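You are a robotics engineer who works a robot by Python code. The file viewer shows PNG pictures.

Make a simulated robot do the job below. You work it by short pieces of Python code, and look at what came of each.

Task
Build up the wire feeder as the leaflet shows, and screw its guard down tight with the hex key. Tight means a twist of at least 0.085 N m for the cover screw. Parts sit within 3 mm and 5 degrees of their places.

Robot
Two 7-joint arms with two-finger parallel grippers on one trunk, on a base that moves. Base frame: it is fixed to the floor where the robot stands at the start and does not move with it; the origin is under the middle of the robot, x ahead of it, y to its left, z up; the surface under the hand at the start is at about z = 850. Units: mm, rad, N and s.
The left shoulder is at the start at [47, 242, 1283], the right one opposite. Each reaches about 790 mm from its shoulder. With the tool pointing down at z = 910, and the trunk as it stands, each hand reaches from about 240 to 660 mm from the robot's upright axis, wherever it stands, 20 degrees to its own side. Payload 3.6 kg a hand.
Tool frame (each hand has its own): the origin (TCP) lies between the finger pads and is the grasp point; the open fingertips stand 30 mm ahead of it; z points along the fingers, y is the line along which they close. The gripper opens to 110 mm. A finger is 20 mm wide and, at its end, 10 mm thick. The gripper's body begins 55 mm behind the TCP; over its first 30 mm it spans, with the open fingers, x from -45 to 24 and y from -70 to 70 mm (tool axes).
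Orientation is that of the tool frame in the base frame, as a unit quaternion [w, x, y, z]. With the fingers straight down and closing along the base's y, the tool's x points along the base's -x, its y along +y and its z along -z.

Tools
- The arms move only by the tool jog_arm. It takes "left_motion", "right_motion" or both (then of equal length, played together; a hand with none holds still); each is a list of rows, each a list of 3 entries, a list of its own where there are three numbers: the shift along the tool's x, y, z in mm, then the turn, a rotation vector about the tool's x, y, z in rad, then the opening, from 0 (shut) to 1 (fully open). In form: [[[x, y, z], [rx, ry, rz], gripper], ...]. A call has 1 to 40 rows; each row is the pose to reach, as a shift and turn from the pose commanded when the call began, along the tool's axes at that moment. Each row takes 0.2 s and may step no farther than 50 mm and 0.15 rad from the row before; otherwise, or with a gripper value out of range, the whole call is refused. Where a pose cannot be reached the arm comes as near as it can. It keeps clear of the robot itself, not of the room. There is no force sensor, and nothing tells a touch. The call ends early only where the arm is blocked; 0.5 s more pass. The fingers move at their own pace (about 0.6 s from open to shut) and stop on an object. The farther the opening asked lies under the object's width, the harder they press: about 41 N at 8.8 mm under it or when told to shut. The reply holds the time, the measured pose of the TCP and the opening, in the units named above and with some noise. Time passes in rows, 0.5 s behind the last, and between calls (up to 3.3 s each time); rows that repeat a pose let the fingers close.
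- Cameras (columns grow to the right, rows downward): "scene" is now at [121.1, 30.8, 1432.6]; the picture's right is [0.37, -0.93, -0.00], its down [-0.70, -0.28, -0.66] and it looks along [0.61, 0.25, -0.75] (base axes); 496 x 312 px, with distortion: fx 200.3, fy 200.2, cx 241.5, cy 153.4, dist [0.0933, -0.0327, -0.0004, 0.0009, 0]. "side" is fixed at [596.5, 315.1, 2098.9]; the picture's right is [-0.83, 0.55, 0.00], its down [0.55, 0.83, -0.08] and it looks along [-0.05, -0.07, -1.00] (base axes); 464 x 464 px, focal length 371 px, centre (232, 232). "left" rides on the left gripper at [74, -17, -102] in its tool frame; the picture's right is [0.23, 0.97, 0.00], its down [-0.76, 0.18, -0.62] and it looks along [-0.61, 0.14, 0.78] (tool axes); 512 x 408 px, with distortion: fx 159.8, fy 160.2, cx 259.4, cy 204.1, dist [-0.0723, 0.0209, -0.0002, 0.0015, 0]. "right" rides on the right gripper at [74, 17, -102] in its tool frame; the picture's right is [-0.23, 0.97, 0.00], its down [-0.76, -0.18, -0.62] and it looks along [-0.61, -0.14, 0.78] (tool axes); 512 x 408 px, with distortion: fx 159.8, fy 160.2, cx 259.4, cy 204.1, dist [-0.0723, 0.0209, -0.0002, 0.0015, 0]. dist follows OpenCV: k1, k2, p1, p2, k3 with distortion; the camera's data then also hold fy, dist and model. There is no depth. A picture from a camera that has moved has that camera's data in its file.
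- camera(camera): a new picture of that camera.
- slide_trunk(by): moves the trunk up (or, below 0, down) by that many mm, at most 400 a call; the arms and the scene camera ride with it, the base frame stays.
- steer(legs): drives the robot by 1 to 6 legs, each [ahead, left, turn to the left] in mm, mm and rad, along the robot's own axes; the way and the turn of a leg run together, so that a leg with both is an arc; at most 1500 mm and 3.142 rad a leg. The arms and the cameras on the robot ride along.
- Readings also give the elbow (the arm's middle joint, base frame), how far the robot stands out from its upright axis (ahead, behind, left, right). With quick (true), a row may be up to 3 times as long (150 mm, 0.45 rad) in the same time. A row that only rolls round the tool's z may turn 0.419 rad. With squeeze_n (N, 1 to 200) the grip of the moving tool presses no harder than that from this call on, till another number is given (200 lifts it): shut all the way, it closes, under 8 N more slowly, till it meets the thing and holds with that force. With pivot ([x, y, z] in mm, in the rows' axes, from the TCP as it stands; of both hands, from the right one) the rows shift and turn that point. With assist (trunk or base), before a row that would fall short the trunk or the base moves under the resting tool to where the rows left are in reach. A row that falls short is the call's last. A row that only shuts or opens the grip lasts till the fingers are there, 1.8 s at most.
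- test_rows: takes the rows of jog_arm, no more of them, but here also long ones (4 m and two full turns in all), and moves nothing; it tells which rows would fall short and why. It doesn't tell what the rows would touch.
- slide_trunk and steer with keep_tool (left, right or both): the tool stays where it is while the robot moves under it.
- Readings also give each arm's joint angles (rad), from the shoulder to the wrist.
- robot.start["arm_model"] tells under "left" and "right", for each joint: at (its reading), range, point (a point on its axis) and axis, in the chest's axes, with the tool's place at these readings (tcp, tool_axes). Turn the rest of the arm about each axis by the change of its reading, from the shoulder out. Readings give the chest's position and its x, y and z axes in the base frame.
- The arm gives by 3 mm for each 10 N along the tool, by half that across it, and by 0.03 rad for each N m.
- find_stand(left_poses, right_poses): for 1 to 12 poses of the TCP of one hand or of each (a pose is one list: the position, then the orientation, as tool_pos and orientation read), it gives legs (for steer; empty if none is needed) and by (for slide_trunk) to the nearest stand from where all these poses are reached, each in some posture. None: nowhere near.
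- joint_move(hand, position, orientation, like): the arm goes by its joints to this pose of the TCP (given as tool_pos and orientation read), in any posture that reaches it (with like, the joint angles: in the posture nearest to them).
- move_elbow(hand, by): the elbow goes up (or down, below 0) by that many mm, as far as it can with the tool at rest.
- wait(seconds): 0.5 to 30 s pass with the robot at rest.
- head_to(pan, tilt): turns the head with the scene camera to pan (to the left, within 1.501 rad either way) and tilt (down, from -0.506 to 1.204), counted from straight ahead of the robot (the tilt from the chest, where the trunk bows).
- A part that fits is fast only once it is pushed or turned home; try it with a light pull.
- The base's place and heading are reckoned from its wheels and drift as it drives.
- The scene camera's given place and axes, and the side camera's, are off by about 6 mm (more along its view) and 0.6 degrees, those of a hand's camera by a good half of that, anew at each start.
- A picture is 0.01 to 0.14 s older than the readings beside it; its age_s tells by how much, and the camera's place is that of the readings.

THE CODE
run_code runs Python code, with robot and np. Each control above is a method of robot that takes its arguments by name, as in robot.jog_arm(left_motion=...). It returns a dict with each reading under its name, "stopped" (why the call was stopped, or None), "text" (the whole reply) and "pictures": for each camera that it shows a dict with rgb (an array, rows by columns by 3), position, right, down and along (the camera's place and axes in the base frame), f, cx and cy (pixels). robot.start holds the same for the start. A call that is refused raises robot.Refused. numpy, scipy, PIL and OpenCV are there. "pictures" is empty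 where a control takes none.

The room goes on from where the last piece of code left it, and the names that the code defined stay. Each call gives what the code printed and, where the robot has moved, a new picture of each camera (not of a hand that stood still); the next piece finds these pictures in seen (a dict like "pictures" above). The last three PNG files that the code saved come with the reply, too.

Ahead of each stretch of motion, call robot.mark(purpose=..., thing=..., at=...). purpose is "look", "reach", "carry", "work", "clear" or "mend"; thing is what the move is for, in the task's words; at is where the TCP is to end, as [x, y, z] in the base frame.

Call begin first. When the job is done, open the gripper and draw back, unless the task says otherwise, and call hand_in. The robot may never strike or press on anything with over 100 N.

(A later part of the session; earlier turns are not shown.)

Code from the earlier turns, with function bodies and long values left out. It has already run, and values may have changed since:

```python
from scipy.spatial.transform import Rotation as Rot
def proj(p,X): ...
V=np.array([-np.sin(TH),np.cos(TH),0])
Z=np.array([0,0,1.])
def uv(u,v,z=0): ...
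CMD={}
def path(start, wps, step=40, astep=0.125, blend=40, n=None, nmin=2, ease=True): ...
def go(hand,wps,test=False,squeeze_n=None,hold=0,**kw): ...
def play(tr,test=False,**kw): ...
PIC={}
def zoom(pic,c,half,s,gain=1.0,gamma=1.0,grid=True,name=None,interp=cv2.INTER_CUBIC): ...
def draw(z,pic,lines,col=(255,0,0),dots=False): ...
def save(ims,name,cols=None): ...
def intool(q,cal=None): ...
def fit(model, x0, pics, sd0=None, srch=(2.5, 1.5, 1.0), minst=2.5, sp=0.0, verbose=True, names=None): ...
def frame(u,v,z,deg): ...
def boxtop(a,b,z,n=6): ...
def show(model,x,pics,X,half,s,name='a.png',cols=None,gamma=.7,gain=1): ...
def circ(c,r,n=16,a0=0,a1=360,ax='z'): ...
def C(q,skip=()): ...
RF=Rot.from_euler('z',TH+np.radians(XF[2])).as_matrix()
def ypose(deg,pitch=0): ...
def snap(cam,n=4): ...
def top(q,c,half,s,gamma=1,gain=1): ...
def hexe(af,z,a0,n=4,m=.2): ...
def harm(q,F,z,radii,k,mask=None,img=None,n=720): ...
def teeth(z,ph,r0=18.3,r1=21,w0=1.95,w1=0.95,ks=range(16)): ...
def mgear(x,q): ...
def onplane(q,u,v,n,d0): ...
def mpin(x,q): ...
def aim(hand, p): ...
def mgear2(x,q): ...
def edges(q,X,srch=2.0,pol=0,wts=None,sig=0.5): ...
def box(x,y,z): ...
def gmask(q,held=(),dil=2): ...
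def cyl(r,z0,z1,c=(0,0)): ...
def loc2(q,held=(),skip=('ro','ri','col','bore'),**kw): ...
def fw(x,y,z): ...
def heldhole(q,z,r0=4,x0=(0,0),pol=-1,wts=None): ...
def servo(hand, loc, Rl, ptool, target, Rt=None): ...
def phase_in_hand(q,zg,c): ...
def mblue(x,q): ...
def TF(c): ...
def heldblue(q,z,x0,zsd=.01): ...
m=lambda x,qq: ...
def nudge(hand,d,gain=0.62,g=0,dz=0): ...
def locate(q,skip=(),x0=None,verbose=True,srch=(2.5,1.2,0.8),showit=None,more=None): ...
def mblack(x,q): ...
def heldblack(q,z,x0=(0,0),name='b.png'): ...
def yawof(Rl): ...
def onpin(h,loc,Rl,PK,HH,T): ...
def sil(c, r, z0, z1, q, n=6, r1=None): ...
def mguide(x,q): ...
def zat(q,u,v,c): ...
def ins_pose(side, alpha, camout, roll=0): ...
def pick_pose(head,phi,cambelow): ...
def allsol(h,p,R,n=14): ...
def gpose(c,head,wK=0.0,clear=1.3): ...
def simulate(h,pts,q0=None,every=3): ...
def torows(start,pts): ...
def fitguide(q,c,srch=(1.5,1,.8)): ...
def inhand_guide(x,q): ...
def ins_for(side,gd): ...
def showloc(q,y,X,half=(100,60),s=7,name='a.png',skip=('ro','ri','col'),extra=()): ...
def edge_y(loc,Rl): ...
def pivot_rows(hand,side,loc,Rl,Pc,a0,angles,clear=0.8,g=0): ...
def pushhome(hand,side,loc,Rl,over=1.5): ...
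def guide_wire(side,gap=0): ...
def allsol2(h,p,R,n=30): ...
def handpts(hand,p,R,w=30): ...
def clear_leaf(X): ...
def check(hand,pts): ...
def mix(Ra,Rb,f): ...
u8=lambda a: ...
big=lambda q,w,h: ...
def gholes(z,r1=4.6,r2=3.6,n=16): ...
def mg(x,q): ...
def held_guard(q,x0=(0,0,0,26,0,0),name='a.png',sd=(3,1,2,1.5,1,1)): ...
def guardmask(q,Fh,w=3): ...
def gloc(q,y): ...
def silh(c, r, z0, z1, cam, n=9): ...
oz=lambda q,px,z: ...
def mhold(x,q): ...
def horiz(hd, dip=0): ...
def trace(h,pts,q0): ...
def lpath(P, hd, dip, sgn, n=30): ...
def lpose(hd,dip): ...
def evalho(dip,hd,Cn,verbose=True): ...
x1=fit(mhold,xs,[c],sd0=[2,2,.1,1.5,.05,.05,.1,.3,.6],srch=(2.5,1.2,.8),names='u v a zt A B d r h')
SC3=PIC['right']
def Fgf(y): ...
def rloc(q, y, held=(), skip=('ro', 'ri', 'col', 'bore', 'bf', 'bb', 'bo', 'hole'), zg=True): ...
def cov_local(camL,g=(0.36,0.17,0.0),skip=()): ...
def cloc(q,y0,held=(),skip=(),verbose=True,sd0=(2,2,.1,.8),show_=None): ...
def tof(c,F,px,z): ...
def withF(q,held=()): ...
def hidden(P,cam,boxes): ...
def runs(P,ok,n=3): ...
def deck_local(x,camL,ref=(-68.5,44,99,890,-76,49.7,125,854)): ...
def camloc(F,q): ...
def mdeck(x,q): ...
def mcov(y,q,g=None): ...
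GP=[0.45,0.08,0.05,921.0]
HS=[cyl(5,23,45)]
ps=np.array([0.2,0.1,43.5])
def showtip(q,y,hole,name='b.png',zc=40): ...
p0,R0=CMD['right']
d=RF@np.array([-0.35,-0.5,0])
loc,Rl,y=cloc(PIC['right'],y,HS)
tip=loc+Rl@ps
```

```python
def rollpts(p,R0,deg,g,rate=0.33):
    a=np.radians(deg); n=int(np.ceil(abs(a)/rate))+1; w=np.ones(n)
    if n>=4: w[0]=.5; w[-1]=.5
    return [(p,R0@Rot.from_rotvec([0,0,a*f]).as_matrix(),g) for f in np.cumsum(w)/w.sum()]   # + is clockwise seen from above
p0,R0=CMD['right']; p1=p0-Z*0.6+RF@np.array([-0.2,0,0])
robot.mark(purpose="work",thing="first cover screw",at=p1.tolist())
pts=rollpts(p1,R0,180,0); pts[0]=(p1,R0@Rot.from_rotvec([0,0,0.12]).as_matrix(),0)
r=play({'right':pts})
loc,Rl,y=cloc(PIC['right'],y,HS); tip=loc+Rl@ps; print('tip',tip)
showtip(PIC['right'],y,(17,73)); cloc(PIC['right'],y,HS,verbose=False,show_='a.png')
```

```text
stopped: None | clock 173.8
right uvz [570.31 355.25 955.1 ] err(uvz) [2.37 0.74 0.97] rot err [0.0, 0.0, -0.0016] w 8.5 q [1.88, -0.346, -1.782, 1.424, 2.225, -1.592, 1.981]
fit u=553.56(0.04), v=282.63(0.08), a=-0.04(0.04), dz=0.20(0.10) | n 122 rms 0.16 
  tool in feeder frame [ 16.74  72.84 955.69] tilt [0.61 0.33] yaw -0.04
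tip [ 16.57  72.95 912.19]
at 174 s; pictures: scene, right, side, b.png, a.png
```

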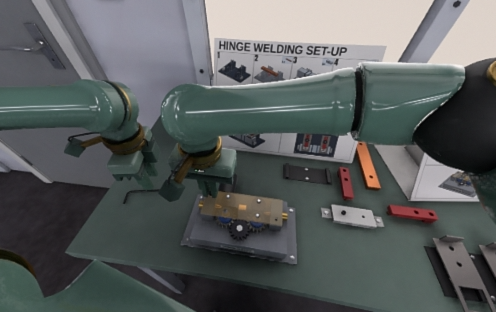

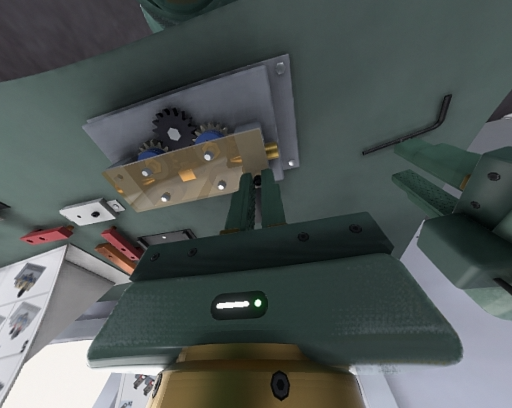

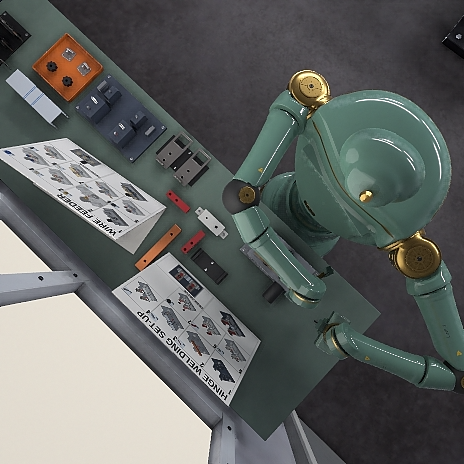

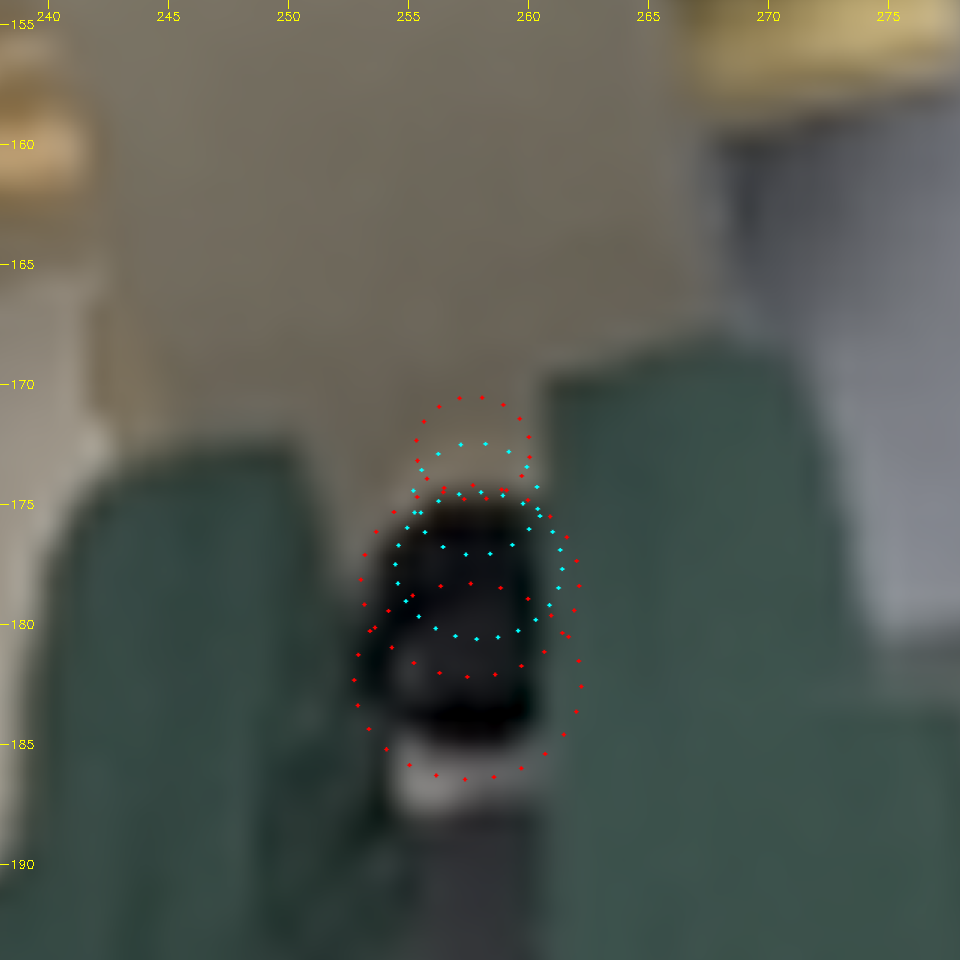

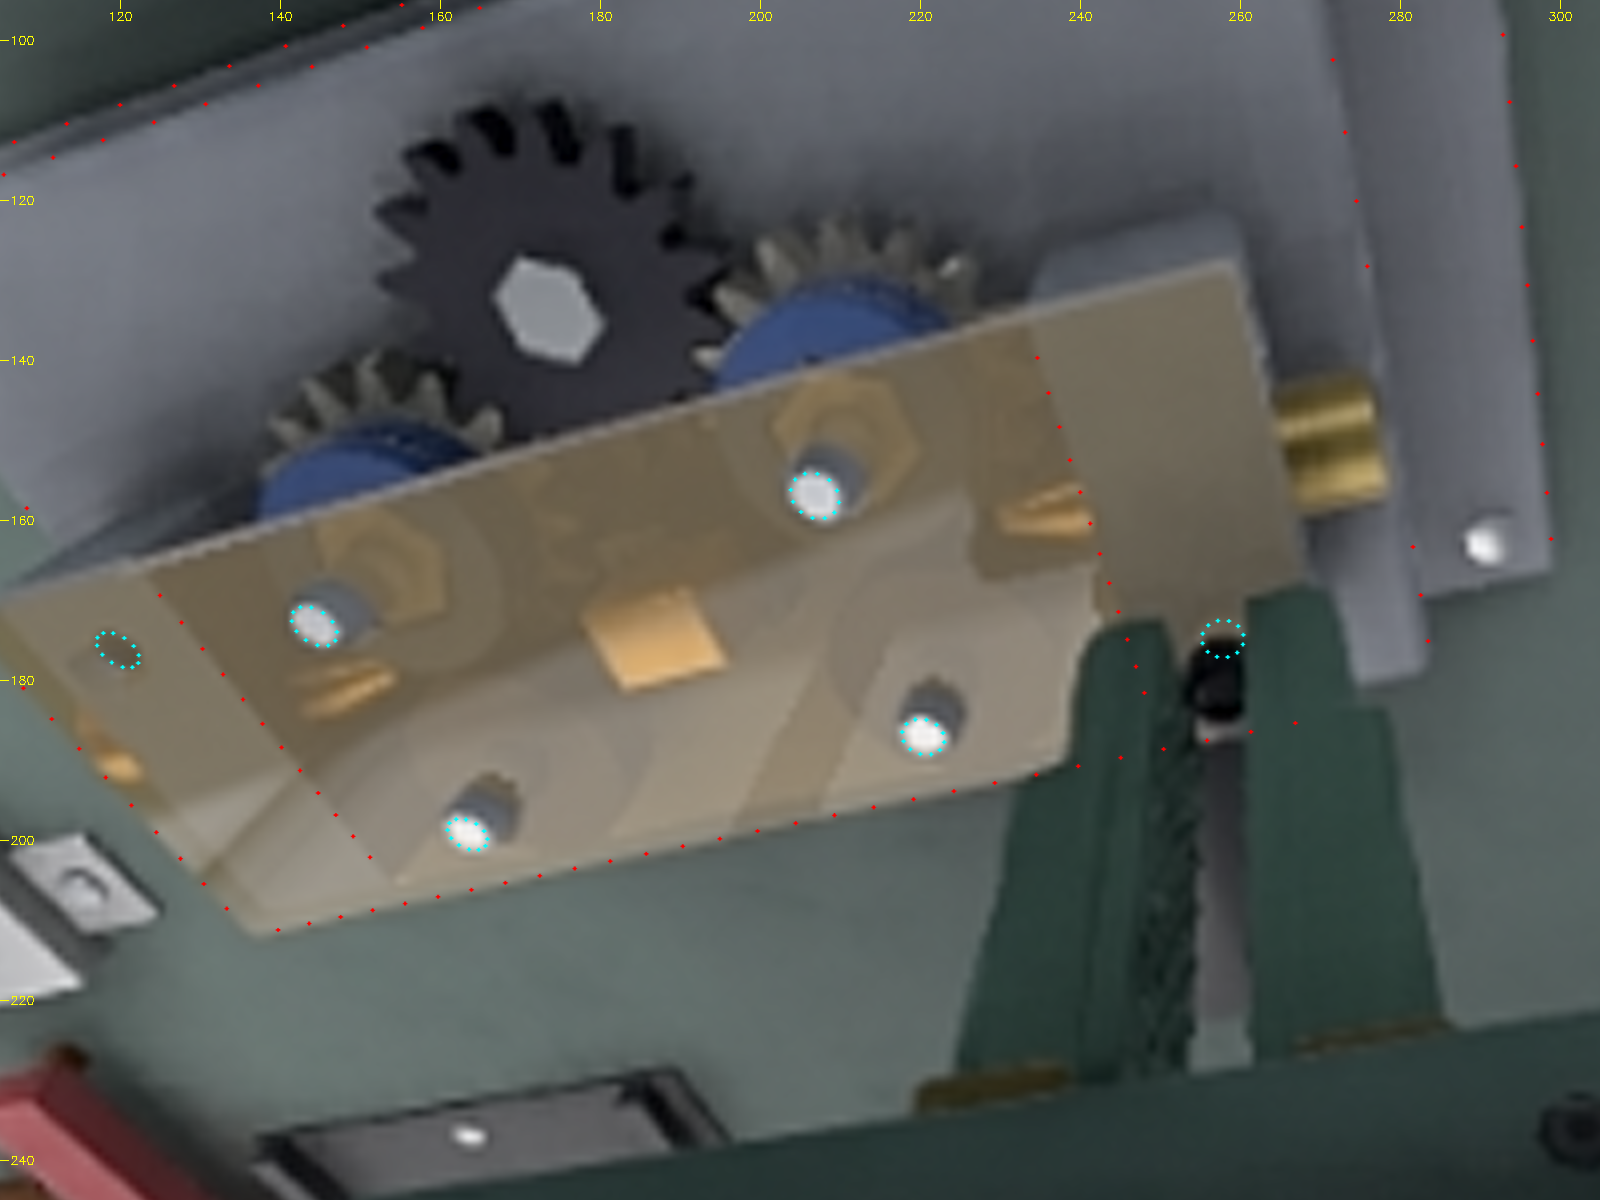

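```python
p0,R0=CMD['right']
robot.mark(purpose="clear",thing="first cover screw",at=(p0+Z*16).tolist())
r=play({'right':[(p0+Z*0.6,R0,0.19),(p0+Z*6,R0,0.2),(p0+Z*16,R0,0.2)]})
SA=PIC['right']; loc,Rl,y=cloc(SA,y,[])
def headfit(q,y,hole,z0=931,name='b.png',h=8.0,free=(.25,.25,3)):
    c=C(q); c['mask']=gmask(q,dil=1); F=frame(y[0],y[1],y[3],y[2])
    def m(x,qq):
        cc=F([hole[0]+x[0],hole[1]+x[1],x[2]])[0]; return [(e,0) for e in silh(cc,4.3,cc[2]-h,cc[2],qq['position'],11)]
    x=fit(m,[0,0,z0],[c],sd0=free,srch=(1.8,1.2,.8),names='dx dy ztop')
    z=zoom(c,proj(c,F([hole[0],hole[1],926]))[0],(16,16),32,gamma=.55); draw(z,c,[e[0] for e in m(x,c)],dots=True); save([z],name)
    return x
headfit(SA,y,(17,73))
```

```text
stopped: None | clock 174.9
right uvz [567.49 354.55 970.2 ] err(uvz) [-0.45  0.05  0.07] rot err [0.0, 0.0, -0.0016] w 21.6 q [1.913, -0.34, -1.761, 1.435, 2.26, -1.611, 1.99]
fit u=552.22(0.04), v=282.41(0.08), a=0.12(0.04), dz=-1.04(0.10) | n 130 rms 0.17 
  tool in feeder frame [ 15.77  72.38 970.63] tilt [0.61 0.49] yaw -0.21
fit dx=0.10(0.26), dy=0.02(0.13), ztop=930.90(0.58) | n 21 rms 0.33
at 175 s; pictures: scene, right, side, b.png
```

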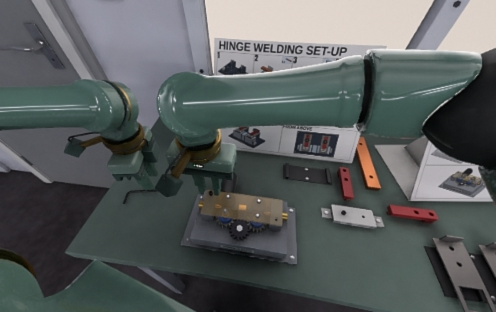

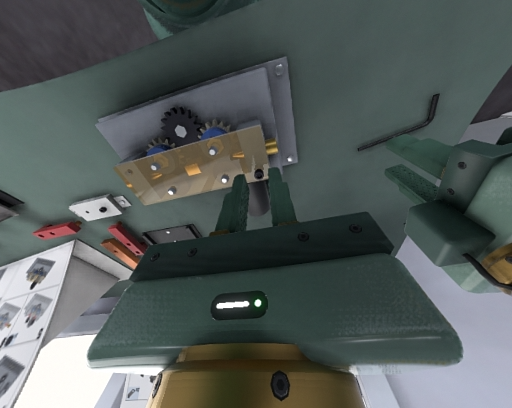

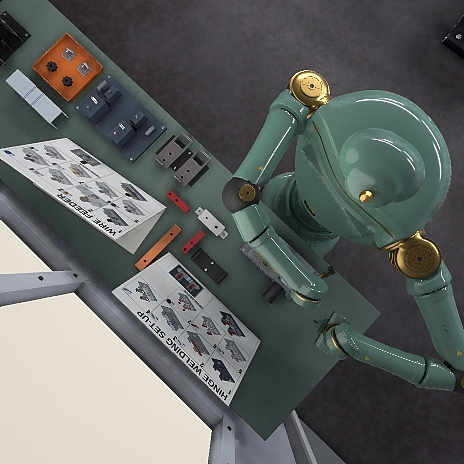

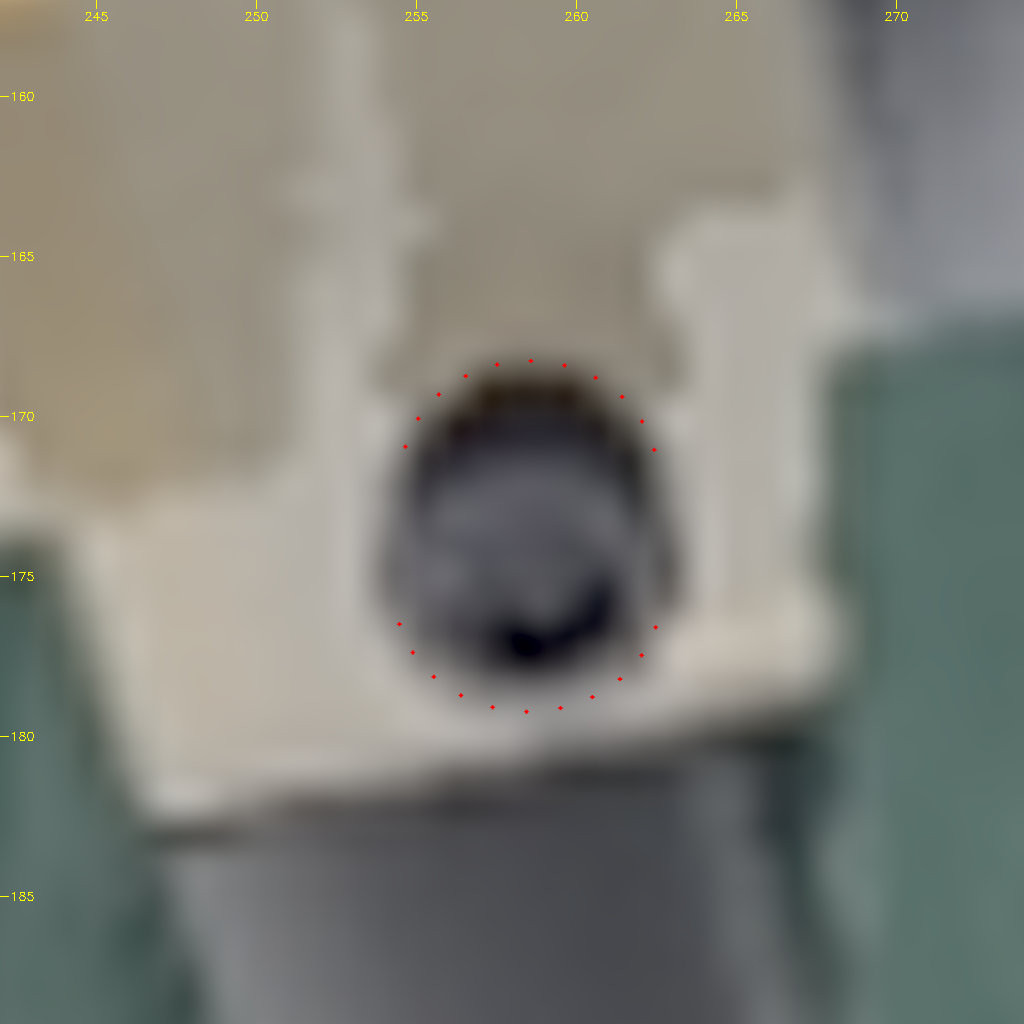

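```python
p0,R0=CMD['right']; S2p=uv(603.3,49.7,906)
robot.mark(purpose="reach",thing="second cover screw",at=S2p.tolist())
r=go('right',[(p0+Z*16-V*15,ypose(0),0.2),(uv(595,130,985),ypose(0),0.2),(S2p+Z*35,ypose(0),0.2),(S2p,ypose(0),0.2)],step=42,blend=40)
SC4=PIC['right']
def mhold2(x,q):
    u,v,a,zt,A,B,d,r,h=x; F=frame(u,v,0,a); out=[(F(e),0) for e in boxtop(A,B,zt,8)]
    c=F([0,d,0])[0]; out+=[(e,0) for e in silh(c,r,zt,zt+h,q['position'])]
    return out
c=dict(C(SC4),mask=gmask(SC4))
x4=fit(mhold2,x1,[c],sd0=[2,2,.1,1.5,.05,.05,.1,.3,.6],srch=(2.5,1.2,.8),names='u v a zt A B d r h')
show(mhold2,x4,[c],uv(603,30,868),(55,35),14,name='b.png',gamma=.6)
p,R=c['ftool']; F=frame(x4[0],x4[1],0,x4[2]); off=R.T@(F([0,22,x4[3]])[0]-p); print('head foot in tool',off)
```

```text
stopped: None | clock 177.5
right uvz [601.72  47.48 904.  ] err(uvz) [-1.58 -2.22 -2.  ] rot err [-0.0002, 0.002, -0.0016] w 21.6 q [1.756, 0.565, -1.838, 1.923, 1.967, -1.58, 1.607]
fit u=603.61(0.19), v=27.40(0.13), a=0.09(0.09), zt=862.04(0.35), A=20.04(0.05), B=44.83(0.05), d=21.96(0.09), r=4.10(0.13), h=7.95(0.41) | n 40 rms 0.18 
head foot in tool [-1.48  1.33 42.48]
at 178 s; pictures: scene, right, side, b.png
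```

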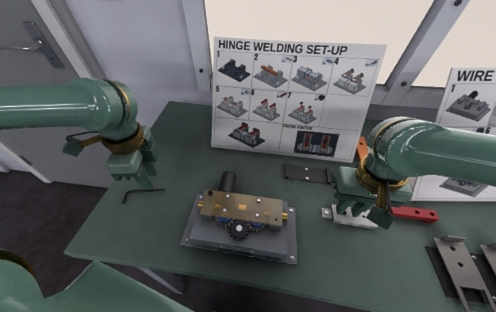

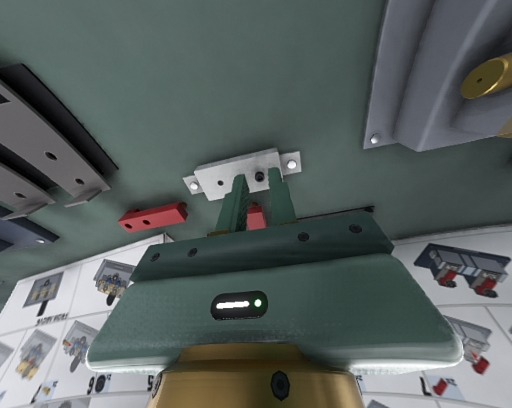

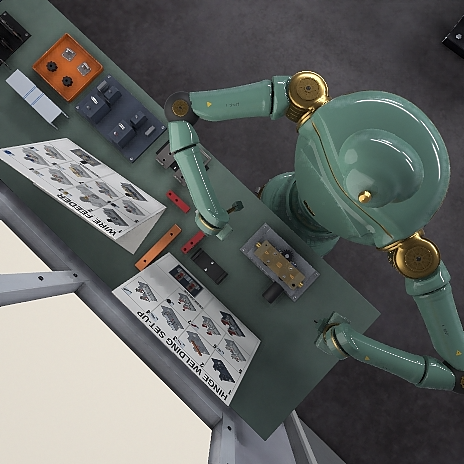

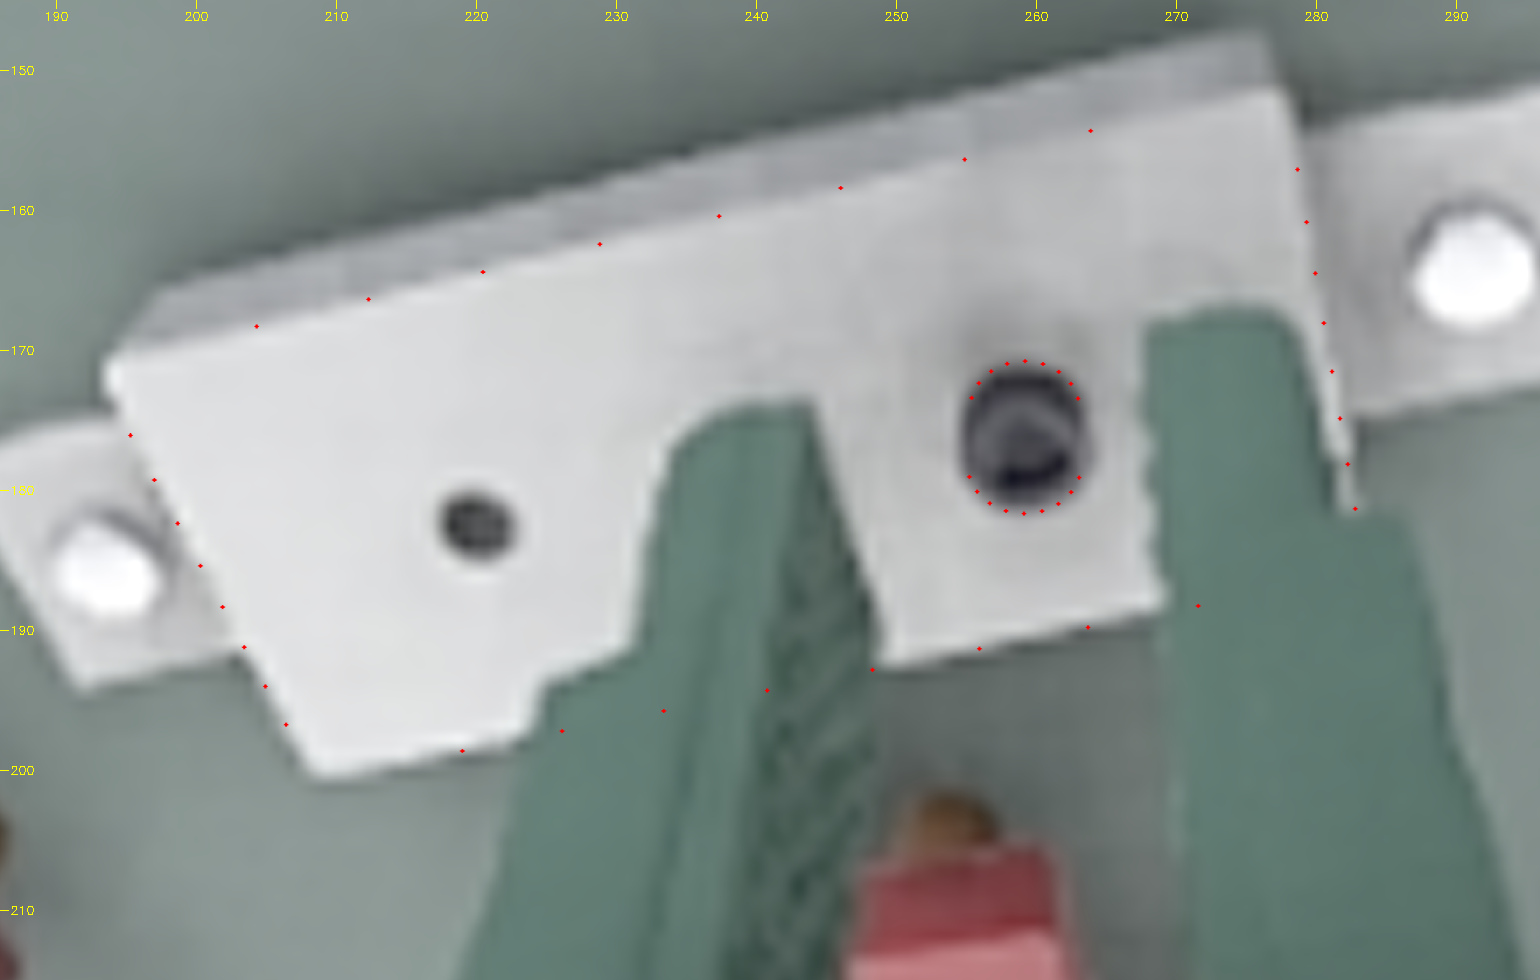

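```python
p0,R0=CMD['right']; tgt=p0+R0@np.array([off[0]*0.45,off[1]*0.45,11.3])
r=play({'right':[((p0+tgt)/2,R0,0.17),(tgt,R0,0.15)]})
def holdoff(q,x):
    c=dict(C(q),mask=gmask(q))
    x=fit(mhold2,x,[c],sd0=[2,2,.1,1.5,.05,.05,.1,.1,.3],srch=(2.5,1.2,.8),names='u v a zt A B d r h')
    p,R=c['ftool']; F=frame(x[0],x[1],0,x[2]); off=R.T@(F([0,22,x[3]])[0]-p); print('head foot in tool',off); return off,x,c
off,x5,c=holdoff(PIC['right'],x4)
p0,R0=CMD['right']
t2=p0+R0@np.array([off[0]*0.6 if abs(off[0])>.4 else 0,off[1]*0.6 if abs(off[1])>.4 else 0,(off[2]-31.9)*0.7 if abs(off[2]-31.9)>.5 else 0])
r=play({'right':[(t2,R0,0.15),(t2,R0,0),(t2,R0,0)]},squeeze_n=20)
off,x5,c=holdoff(PIC['right'],x5); OFF2=off.copy()
show(mhold2,x5,[c],uv(603,40,868),(45,30),14,name='b.png',gamma=.6)
```

```text
stopped: None | clock 178.3
right uvz [604.05  48.7  893.8 ] err(uvz) [ 0.08 -1.6  -0.9 ] rot err [-0.0002, 0.002, -0.0016] w 16.3 q [1.731, 0.555, -1.843, 1.906, 1.941, -1.566, 1.599]
fit u=603.92(0.18), v=26.77(0.13), a=0.07(0.10), zt=862.62(0.32), A=20.04(0.05), B=44.83(0.05), d=21.90(0.10), r=4.13(0.08), h=8.14(0.27) | n 43 rms 0.22 
head foot in tool [ 0.37 -0.17 31.73]
stopped: None | clock 179.6
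right uvz [604.17  48.77 894.3 ] err(uvz) [ 0.2  -1.53 -0.4 ] rot err [-0.0002, 0.002, -0.0016] w 8.4 q [1.731, 0.555, -1.843, 1.906, 1.943, -1.567, 1.599]
fit u=603.93(0.17), v=26.67(0.12), a=0.05(0.10), zt=862.53(0.30), A=20.03(0.05), B=44.83(0.05), d=21.91(0.10), r=4.11(0.09), h=8.14(0.30) | n 27 rms 0.08 
head foot in tool [ 0.47 -0.31 32.28]
at 180 s; pictures: scene, right, side, b.png
```

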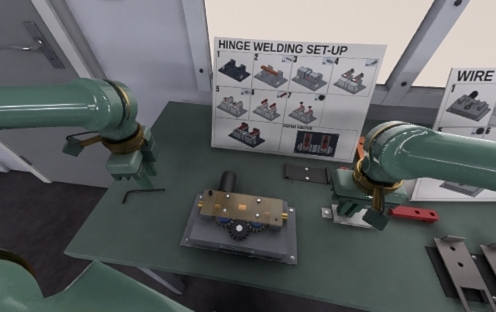

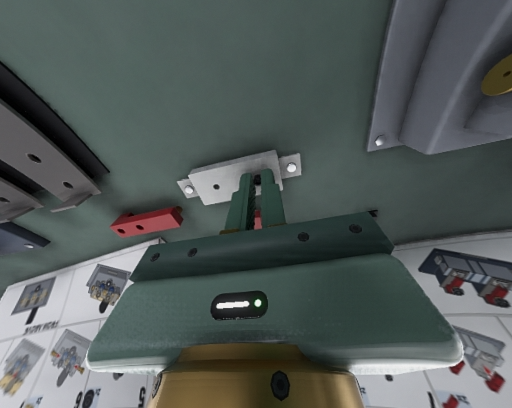

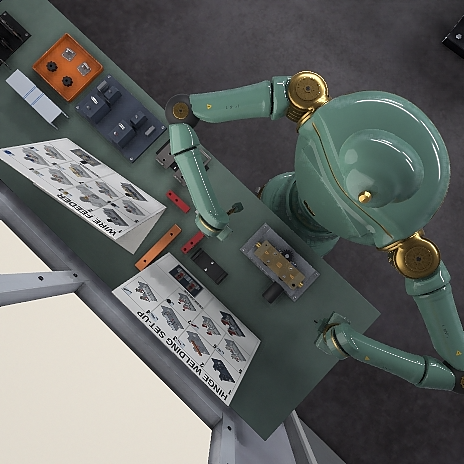

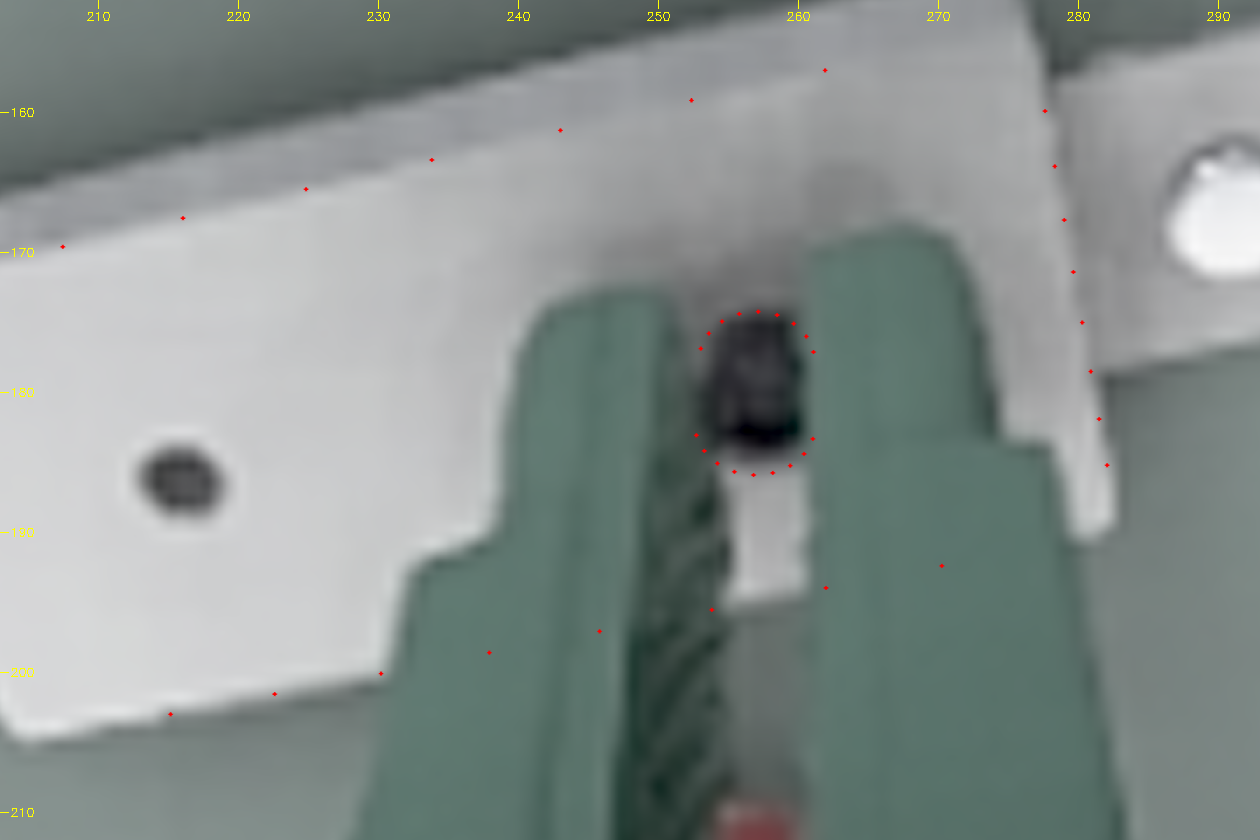

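```python
p0,R0=CMD['right']
goal=fw(-17,-73,971)
pts=[(p0+Z*4,R0,0),(p0+Z*13,R0,0)]+path((p0+Z*13,R0,0),[(p0+Z*85,ypose(40),0),(uv(570,130,997),ypose(115),0),(goal+Z*20,ypose(172),0),(goal,ypose(180),0)],step=42,astep=0.14,blend=45)
print(len(pts)); t=play({'right':pts},test=True)
if 'every row' in t['text']:
    robot.mark(purpose="carry",thing="second cover screw",at=goal.tolist())
    r=play({'right':pts},squeeze_n=20)
    ps=np.array([0.45,0.05,43.9])
    loc,Rl,y=cloc(PIC['right'],[552.5,281.3,0.2,-0.6],HS,show_='a.png'); tip=loc+Rl@ps; print('tip',tip)
    showtip(PIC['right'],y,(-17,-73))
```

```text
27
every row is in reach
stopped: None | clock 185.3
right uvz [536.15 209.8  972.3 ] err(uvz) [-0.1   0.51  1.3 ] rot err [-0.0042, 0.0015, -0.0016] w 8.4 q [1.501, 0.14, -1.407, 1.988, 2.215, -2.234, -0.752]
fit u=552.69(0.08), v=281.74(0.08), a=0.23(0.06), dz=0.74(0.14) | n 110 rms 0.18 
  tool in feeder frame [-16.16 -72.31 971.74] tilt [-2.79 -3.65] yaw 179.62
tip [-15.83 -72.53 927.84]
at 185 s; pictures: scene, right, side, a.png, b.png
```

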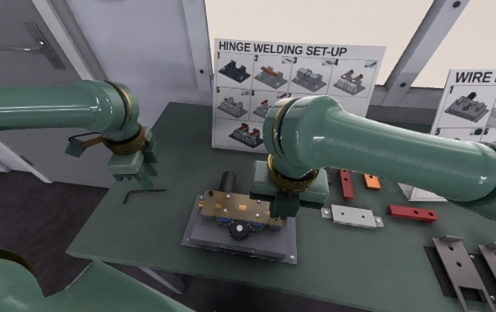

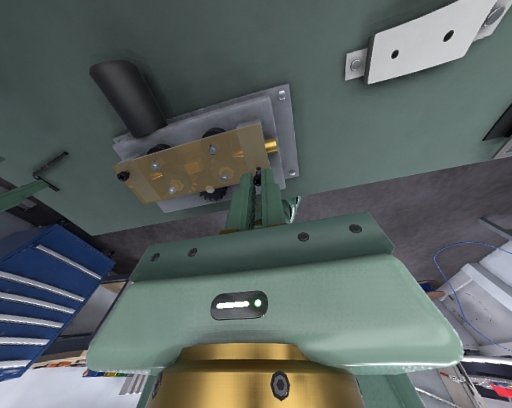

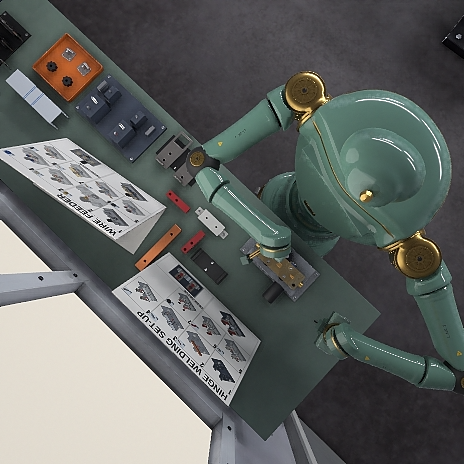

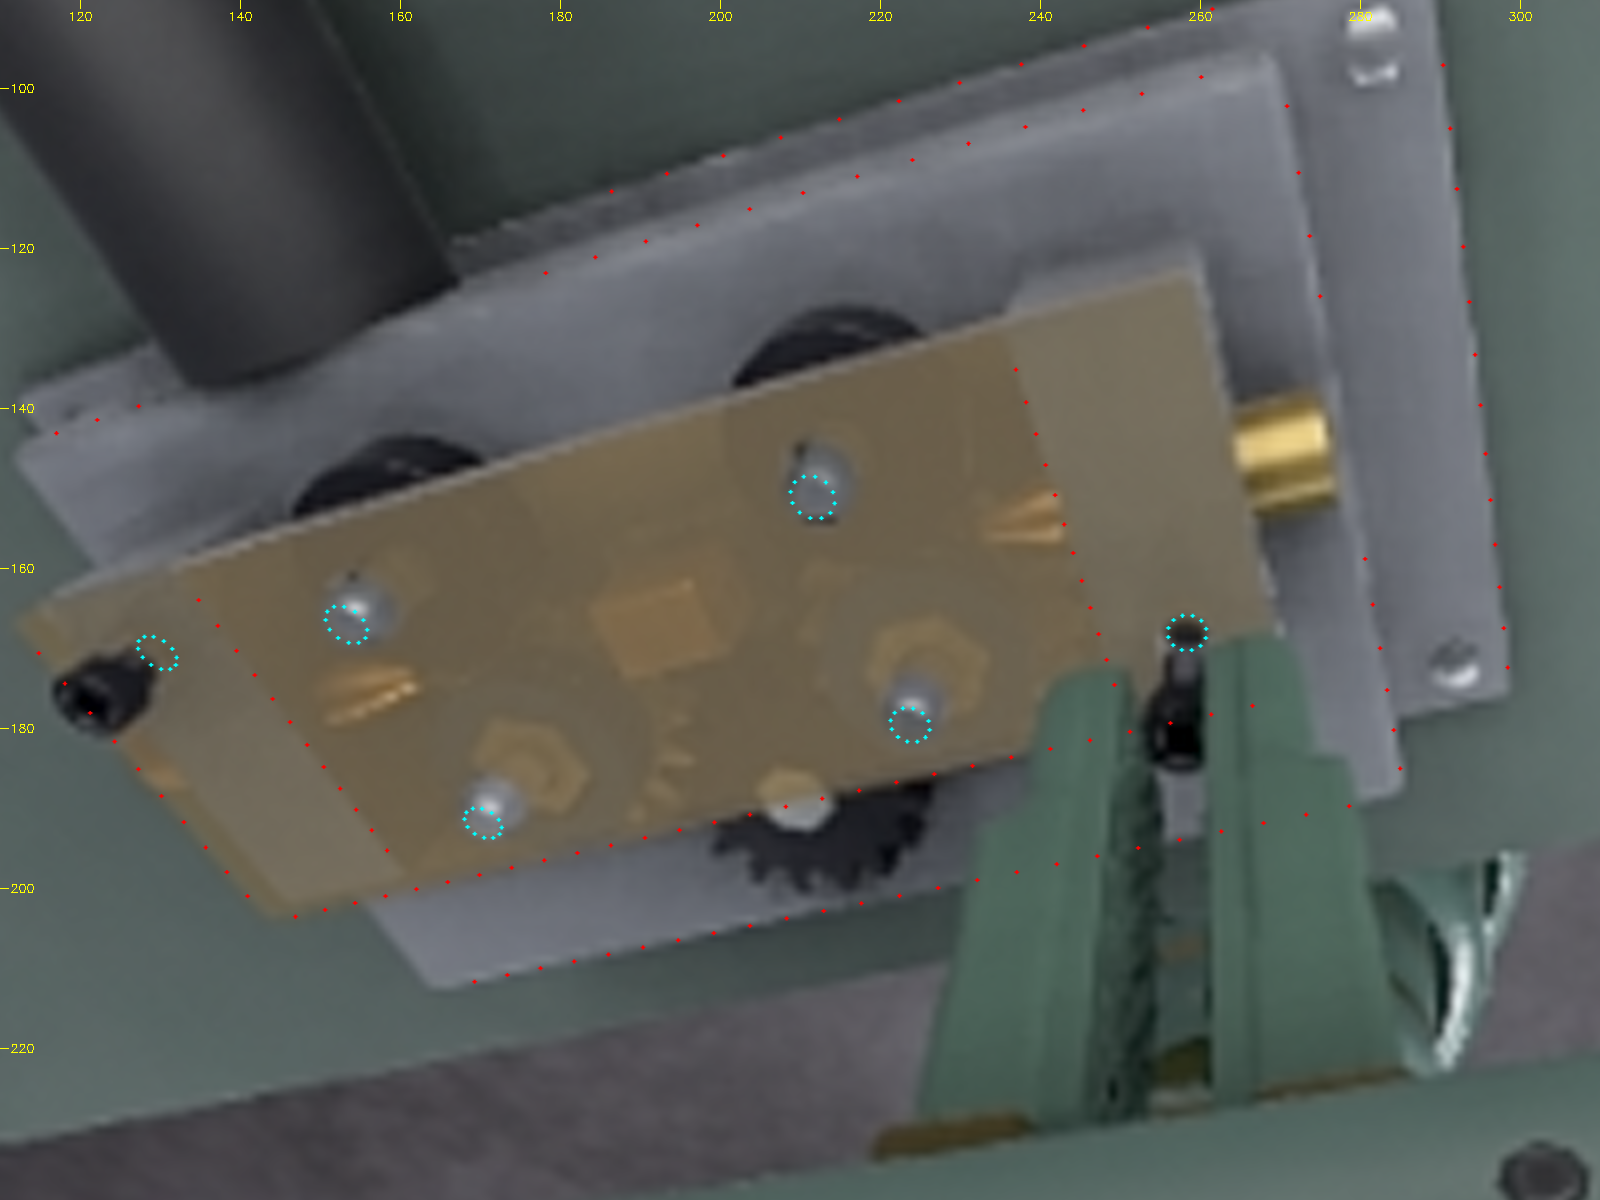

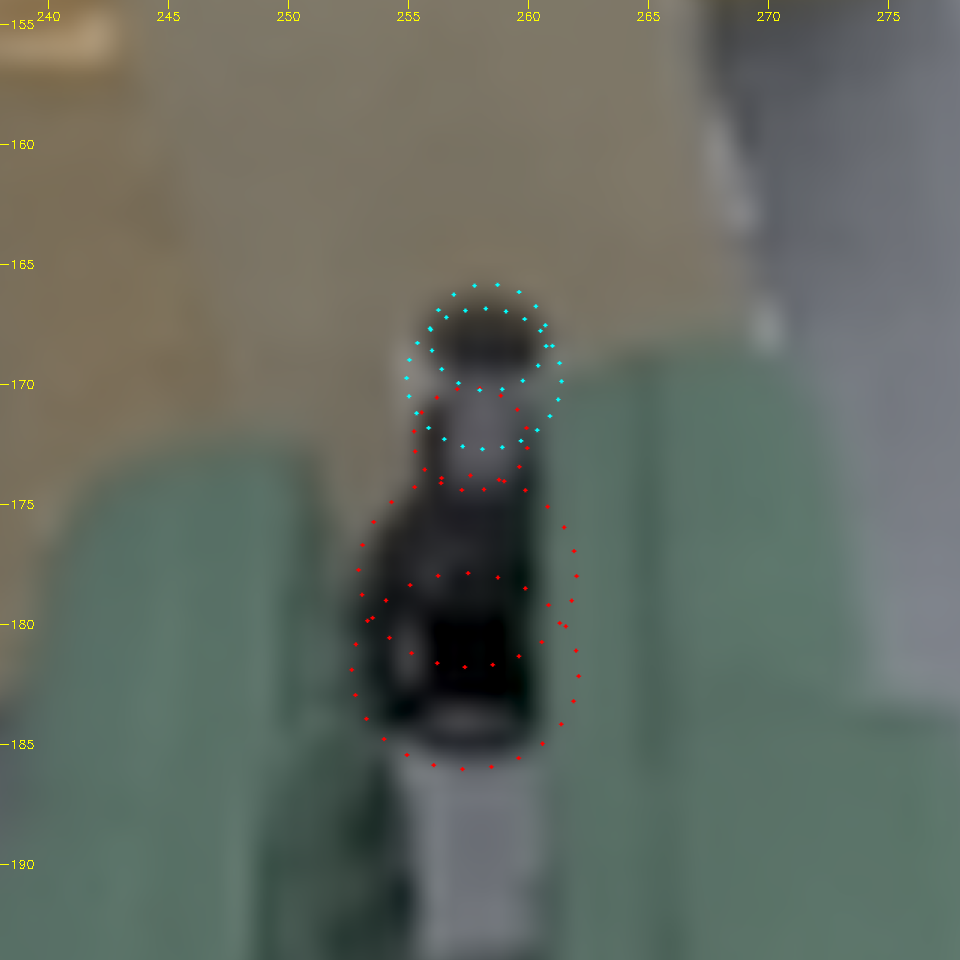

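```python
SB=PIC['right']; ySB=y.copy()
print('screw 1 seen from the side:'); headfit(SB,ySB,(17,73),name='a.png',free=(.3,.3,3))
ps=np.array([0.45,0.15,43.9])
r=nudge('right',np.array([-17,-73])-tip[:2],gain=0.65,dz=922.3-tip[2])
loc,Rl,y=cloc(PIC['right'],y,HS); tip=loc+Rl@ps; print('tip',tip)
e=np.array([-17,-73])-tip[:2]
if np.linalg.norm(e)<0.8:
    p0,R0=CMD['right']; d=RF@np.r_[e*0.7,0]; D=913.0-tip[2]-0.8
    r=play({'right':[(p0+d+Z*D*f,R0,0) for f in(.2,.45,.7,.88,1)]})
    loc,Rl,y=cloc(PIC['right'],y,HS); tip=loc+Rl@ps; print('tip',tip)
showtip(PIC['right'],y,(-17,-73))
```

```text
screw 1 seen from the side:
fit dx=-0.14(0.16), dy=0.04(0.30), ztop=931.79(0.29) | n 18 rms 0.34 
  nudge [-0.76 -0.31 -5.54]
stopped: None | clock 185.7
right uvz [534.86 209.99 967.4 ] err(uvz) [-0.63  1.01  1.94] rot err [-0.004, -0.0004, -0.0036] w 8.4 q [1.489, 0.141, -1.414, 1.993, 2.196, -2.229, -0.752]
fit u=552.41(0.07), v=281.79(0.07), a=0.15(0.05), dz=0.84(0.12) | n 111 rms 0.17 
  tool in feeder frame [-17.5  -72.23 966.69] tilt [-1.02 -4.06] yaw 179.59
tip [-17.1  -72.57 922.79]
stopped: None | clock 187.0
right uvz [535.55 209.42 956.6 ] err(uvz) [-0.01  0.75  1.73] rot err [-0.0022, 0.0018, -0.0036] w 8.4 q [1.438, 0.143, -1.405, 1.988, 2.169, -2.255, -0.752]
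fit u=552.81(0.07), v=281.75(0.07), a=0.15(0.05), dz=0.18(0.12) | n 110 rms 0.17 
  tool in feeder frame [-17.42 -72.64 956.74] tilt [-2.92 -1.84] yaw 179.59
tip [-17.1  -72.87 912.84]
at 187 s; pictures: scene, right, side, a.png, b.png
```

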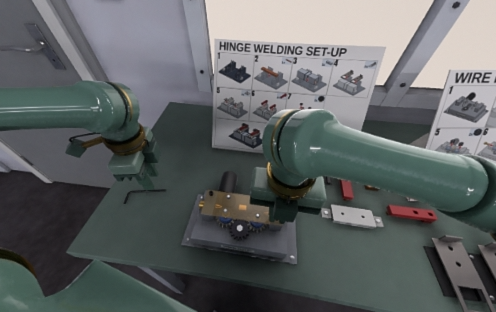

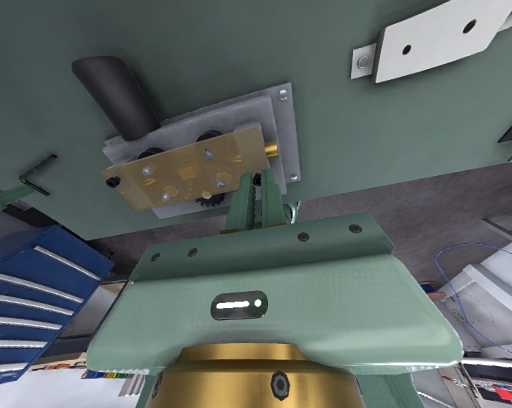

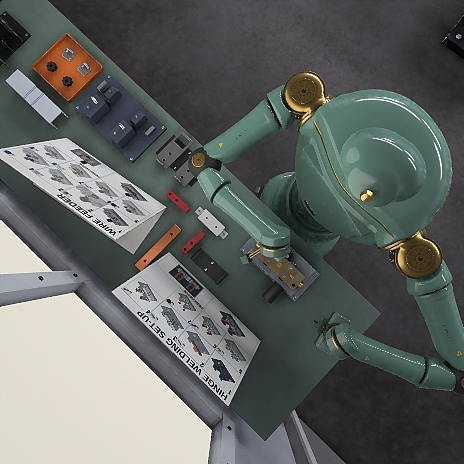

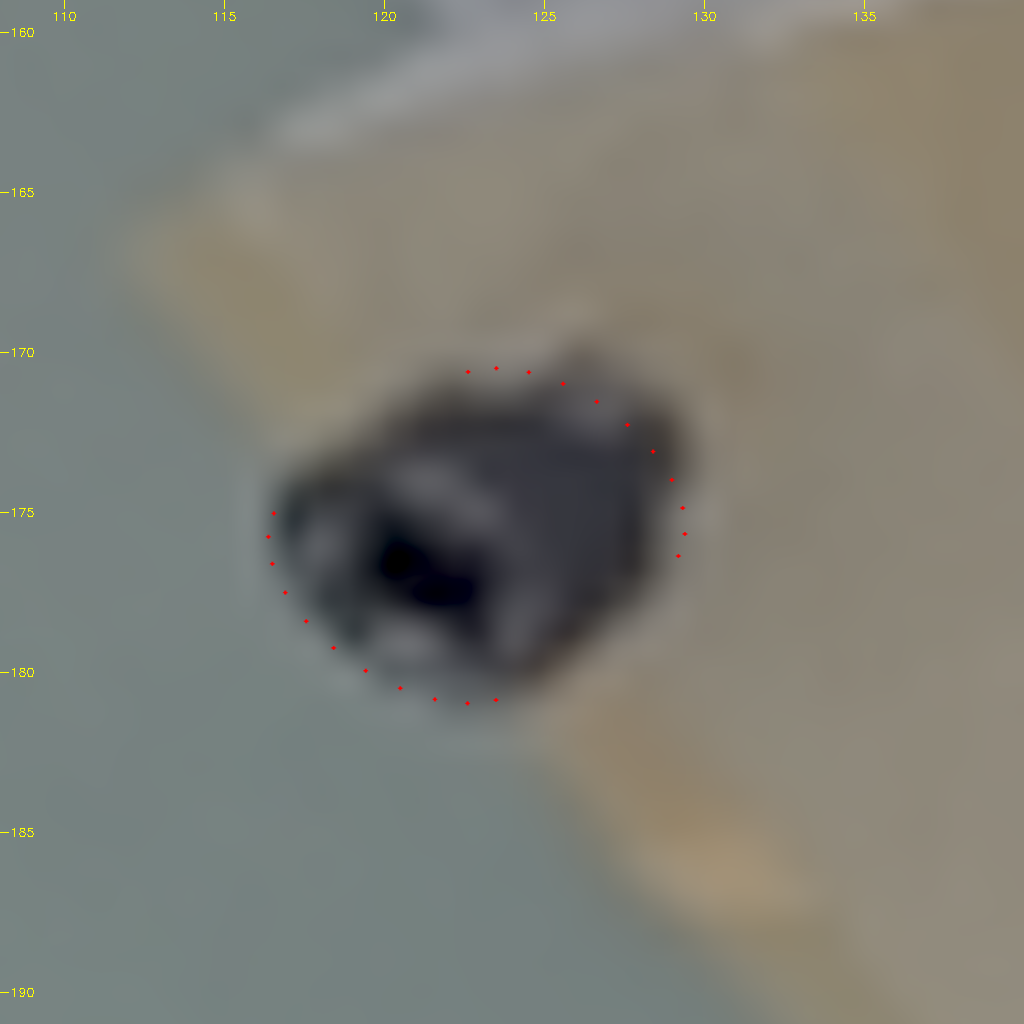

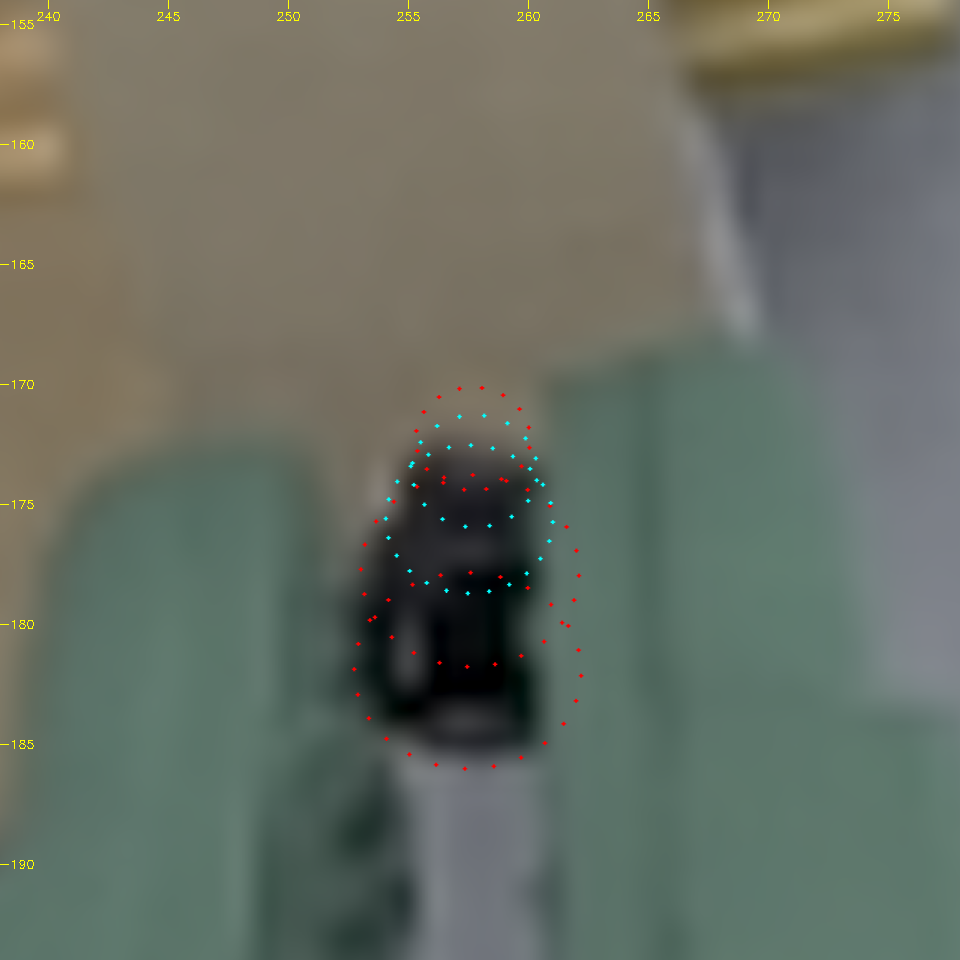

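```python
p0,R0=CMD['right']; p1=p0-Z*1.4
robot.mark(purpose="work",thing="second cover screw",at=p1.tolist())
pts=rollpts(p1,R0,180,0); pts[0]=(p1,R0@Rot.from_rotvec([0,0,0.06]).as_matrix(),0)
r=play({'right':pts})
loc,Rl,y=cloc(PIC['right'],[553,282.3,0.05,-0.3],HS); tip=loc+Rl@ps; print('tip',tip)
showtip(PIC['right'],y,(-17,-73)); cloc(PIC['right'],y,HS,verbose=False,show_='a.png')
```

```text
stopped: None | clock 189.6
right uvz [536.59 209.49 956.4 ] err(uvz) [1.03 0.82 2.93] rot err [0.0066, -0.0053, -0.0036] w 8.4 q [1.916, 0.126, -1.82, 1.997, 2.094, -1.531, 2.059]
fit u=553.52(0.07), v=283.01(0.09), a=0.09(0.05), dz=0.23(0.10) | n 110 rms 0.3 
  tool in feeder frame [-17.02 -73.38 956.16] tilt [6.3  4.32] yaw -0.21
tip [-17.19 -73.04 912.26]
at 190 s; pictures: scene, right, side, b.png, a.png
```

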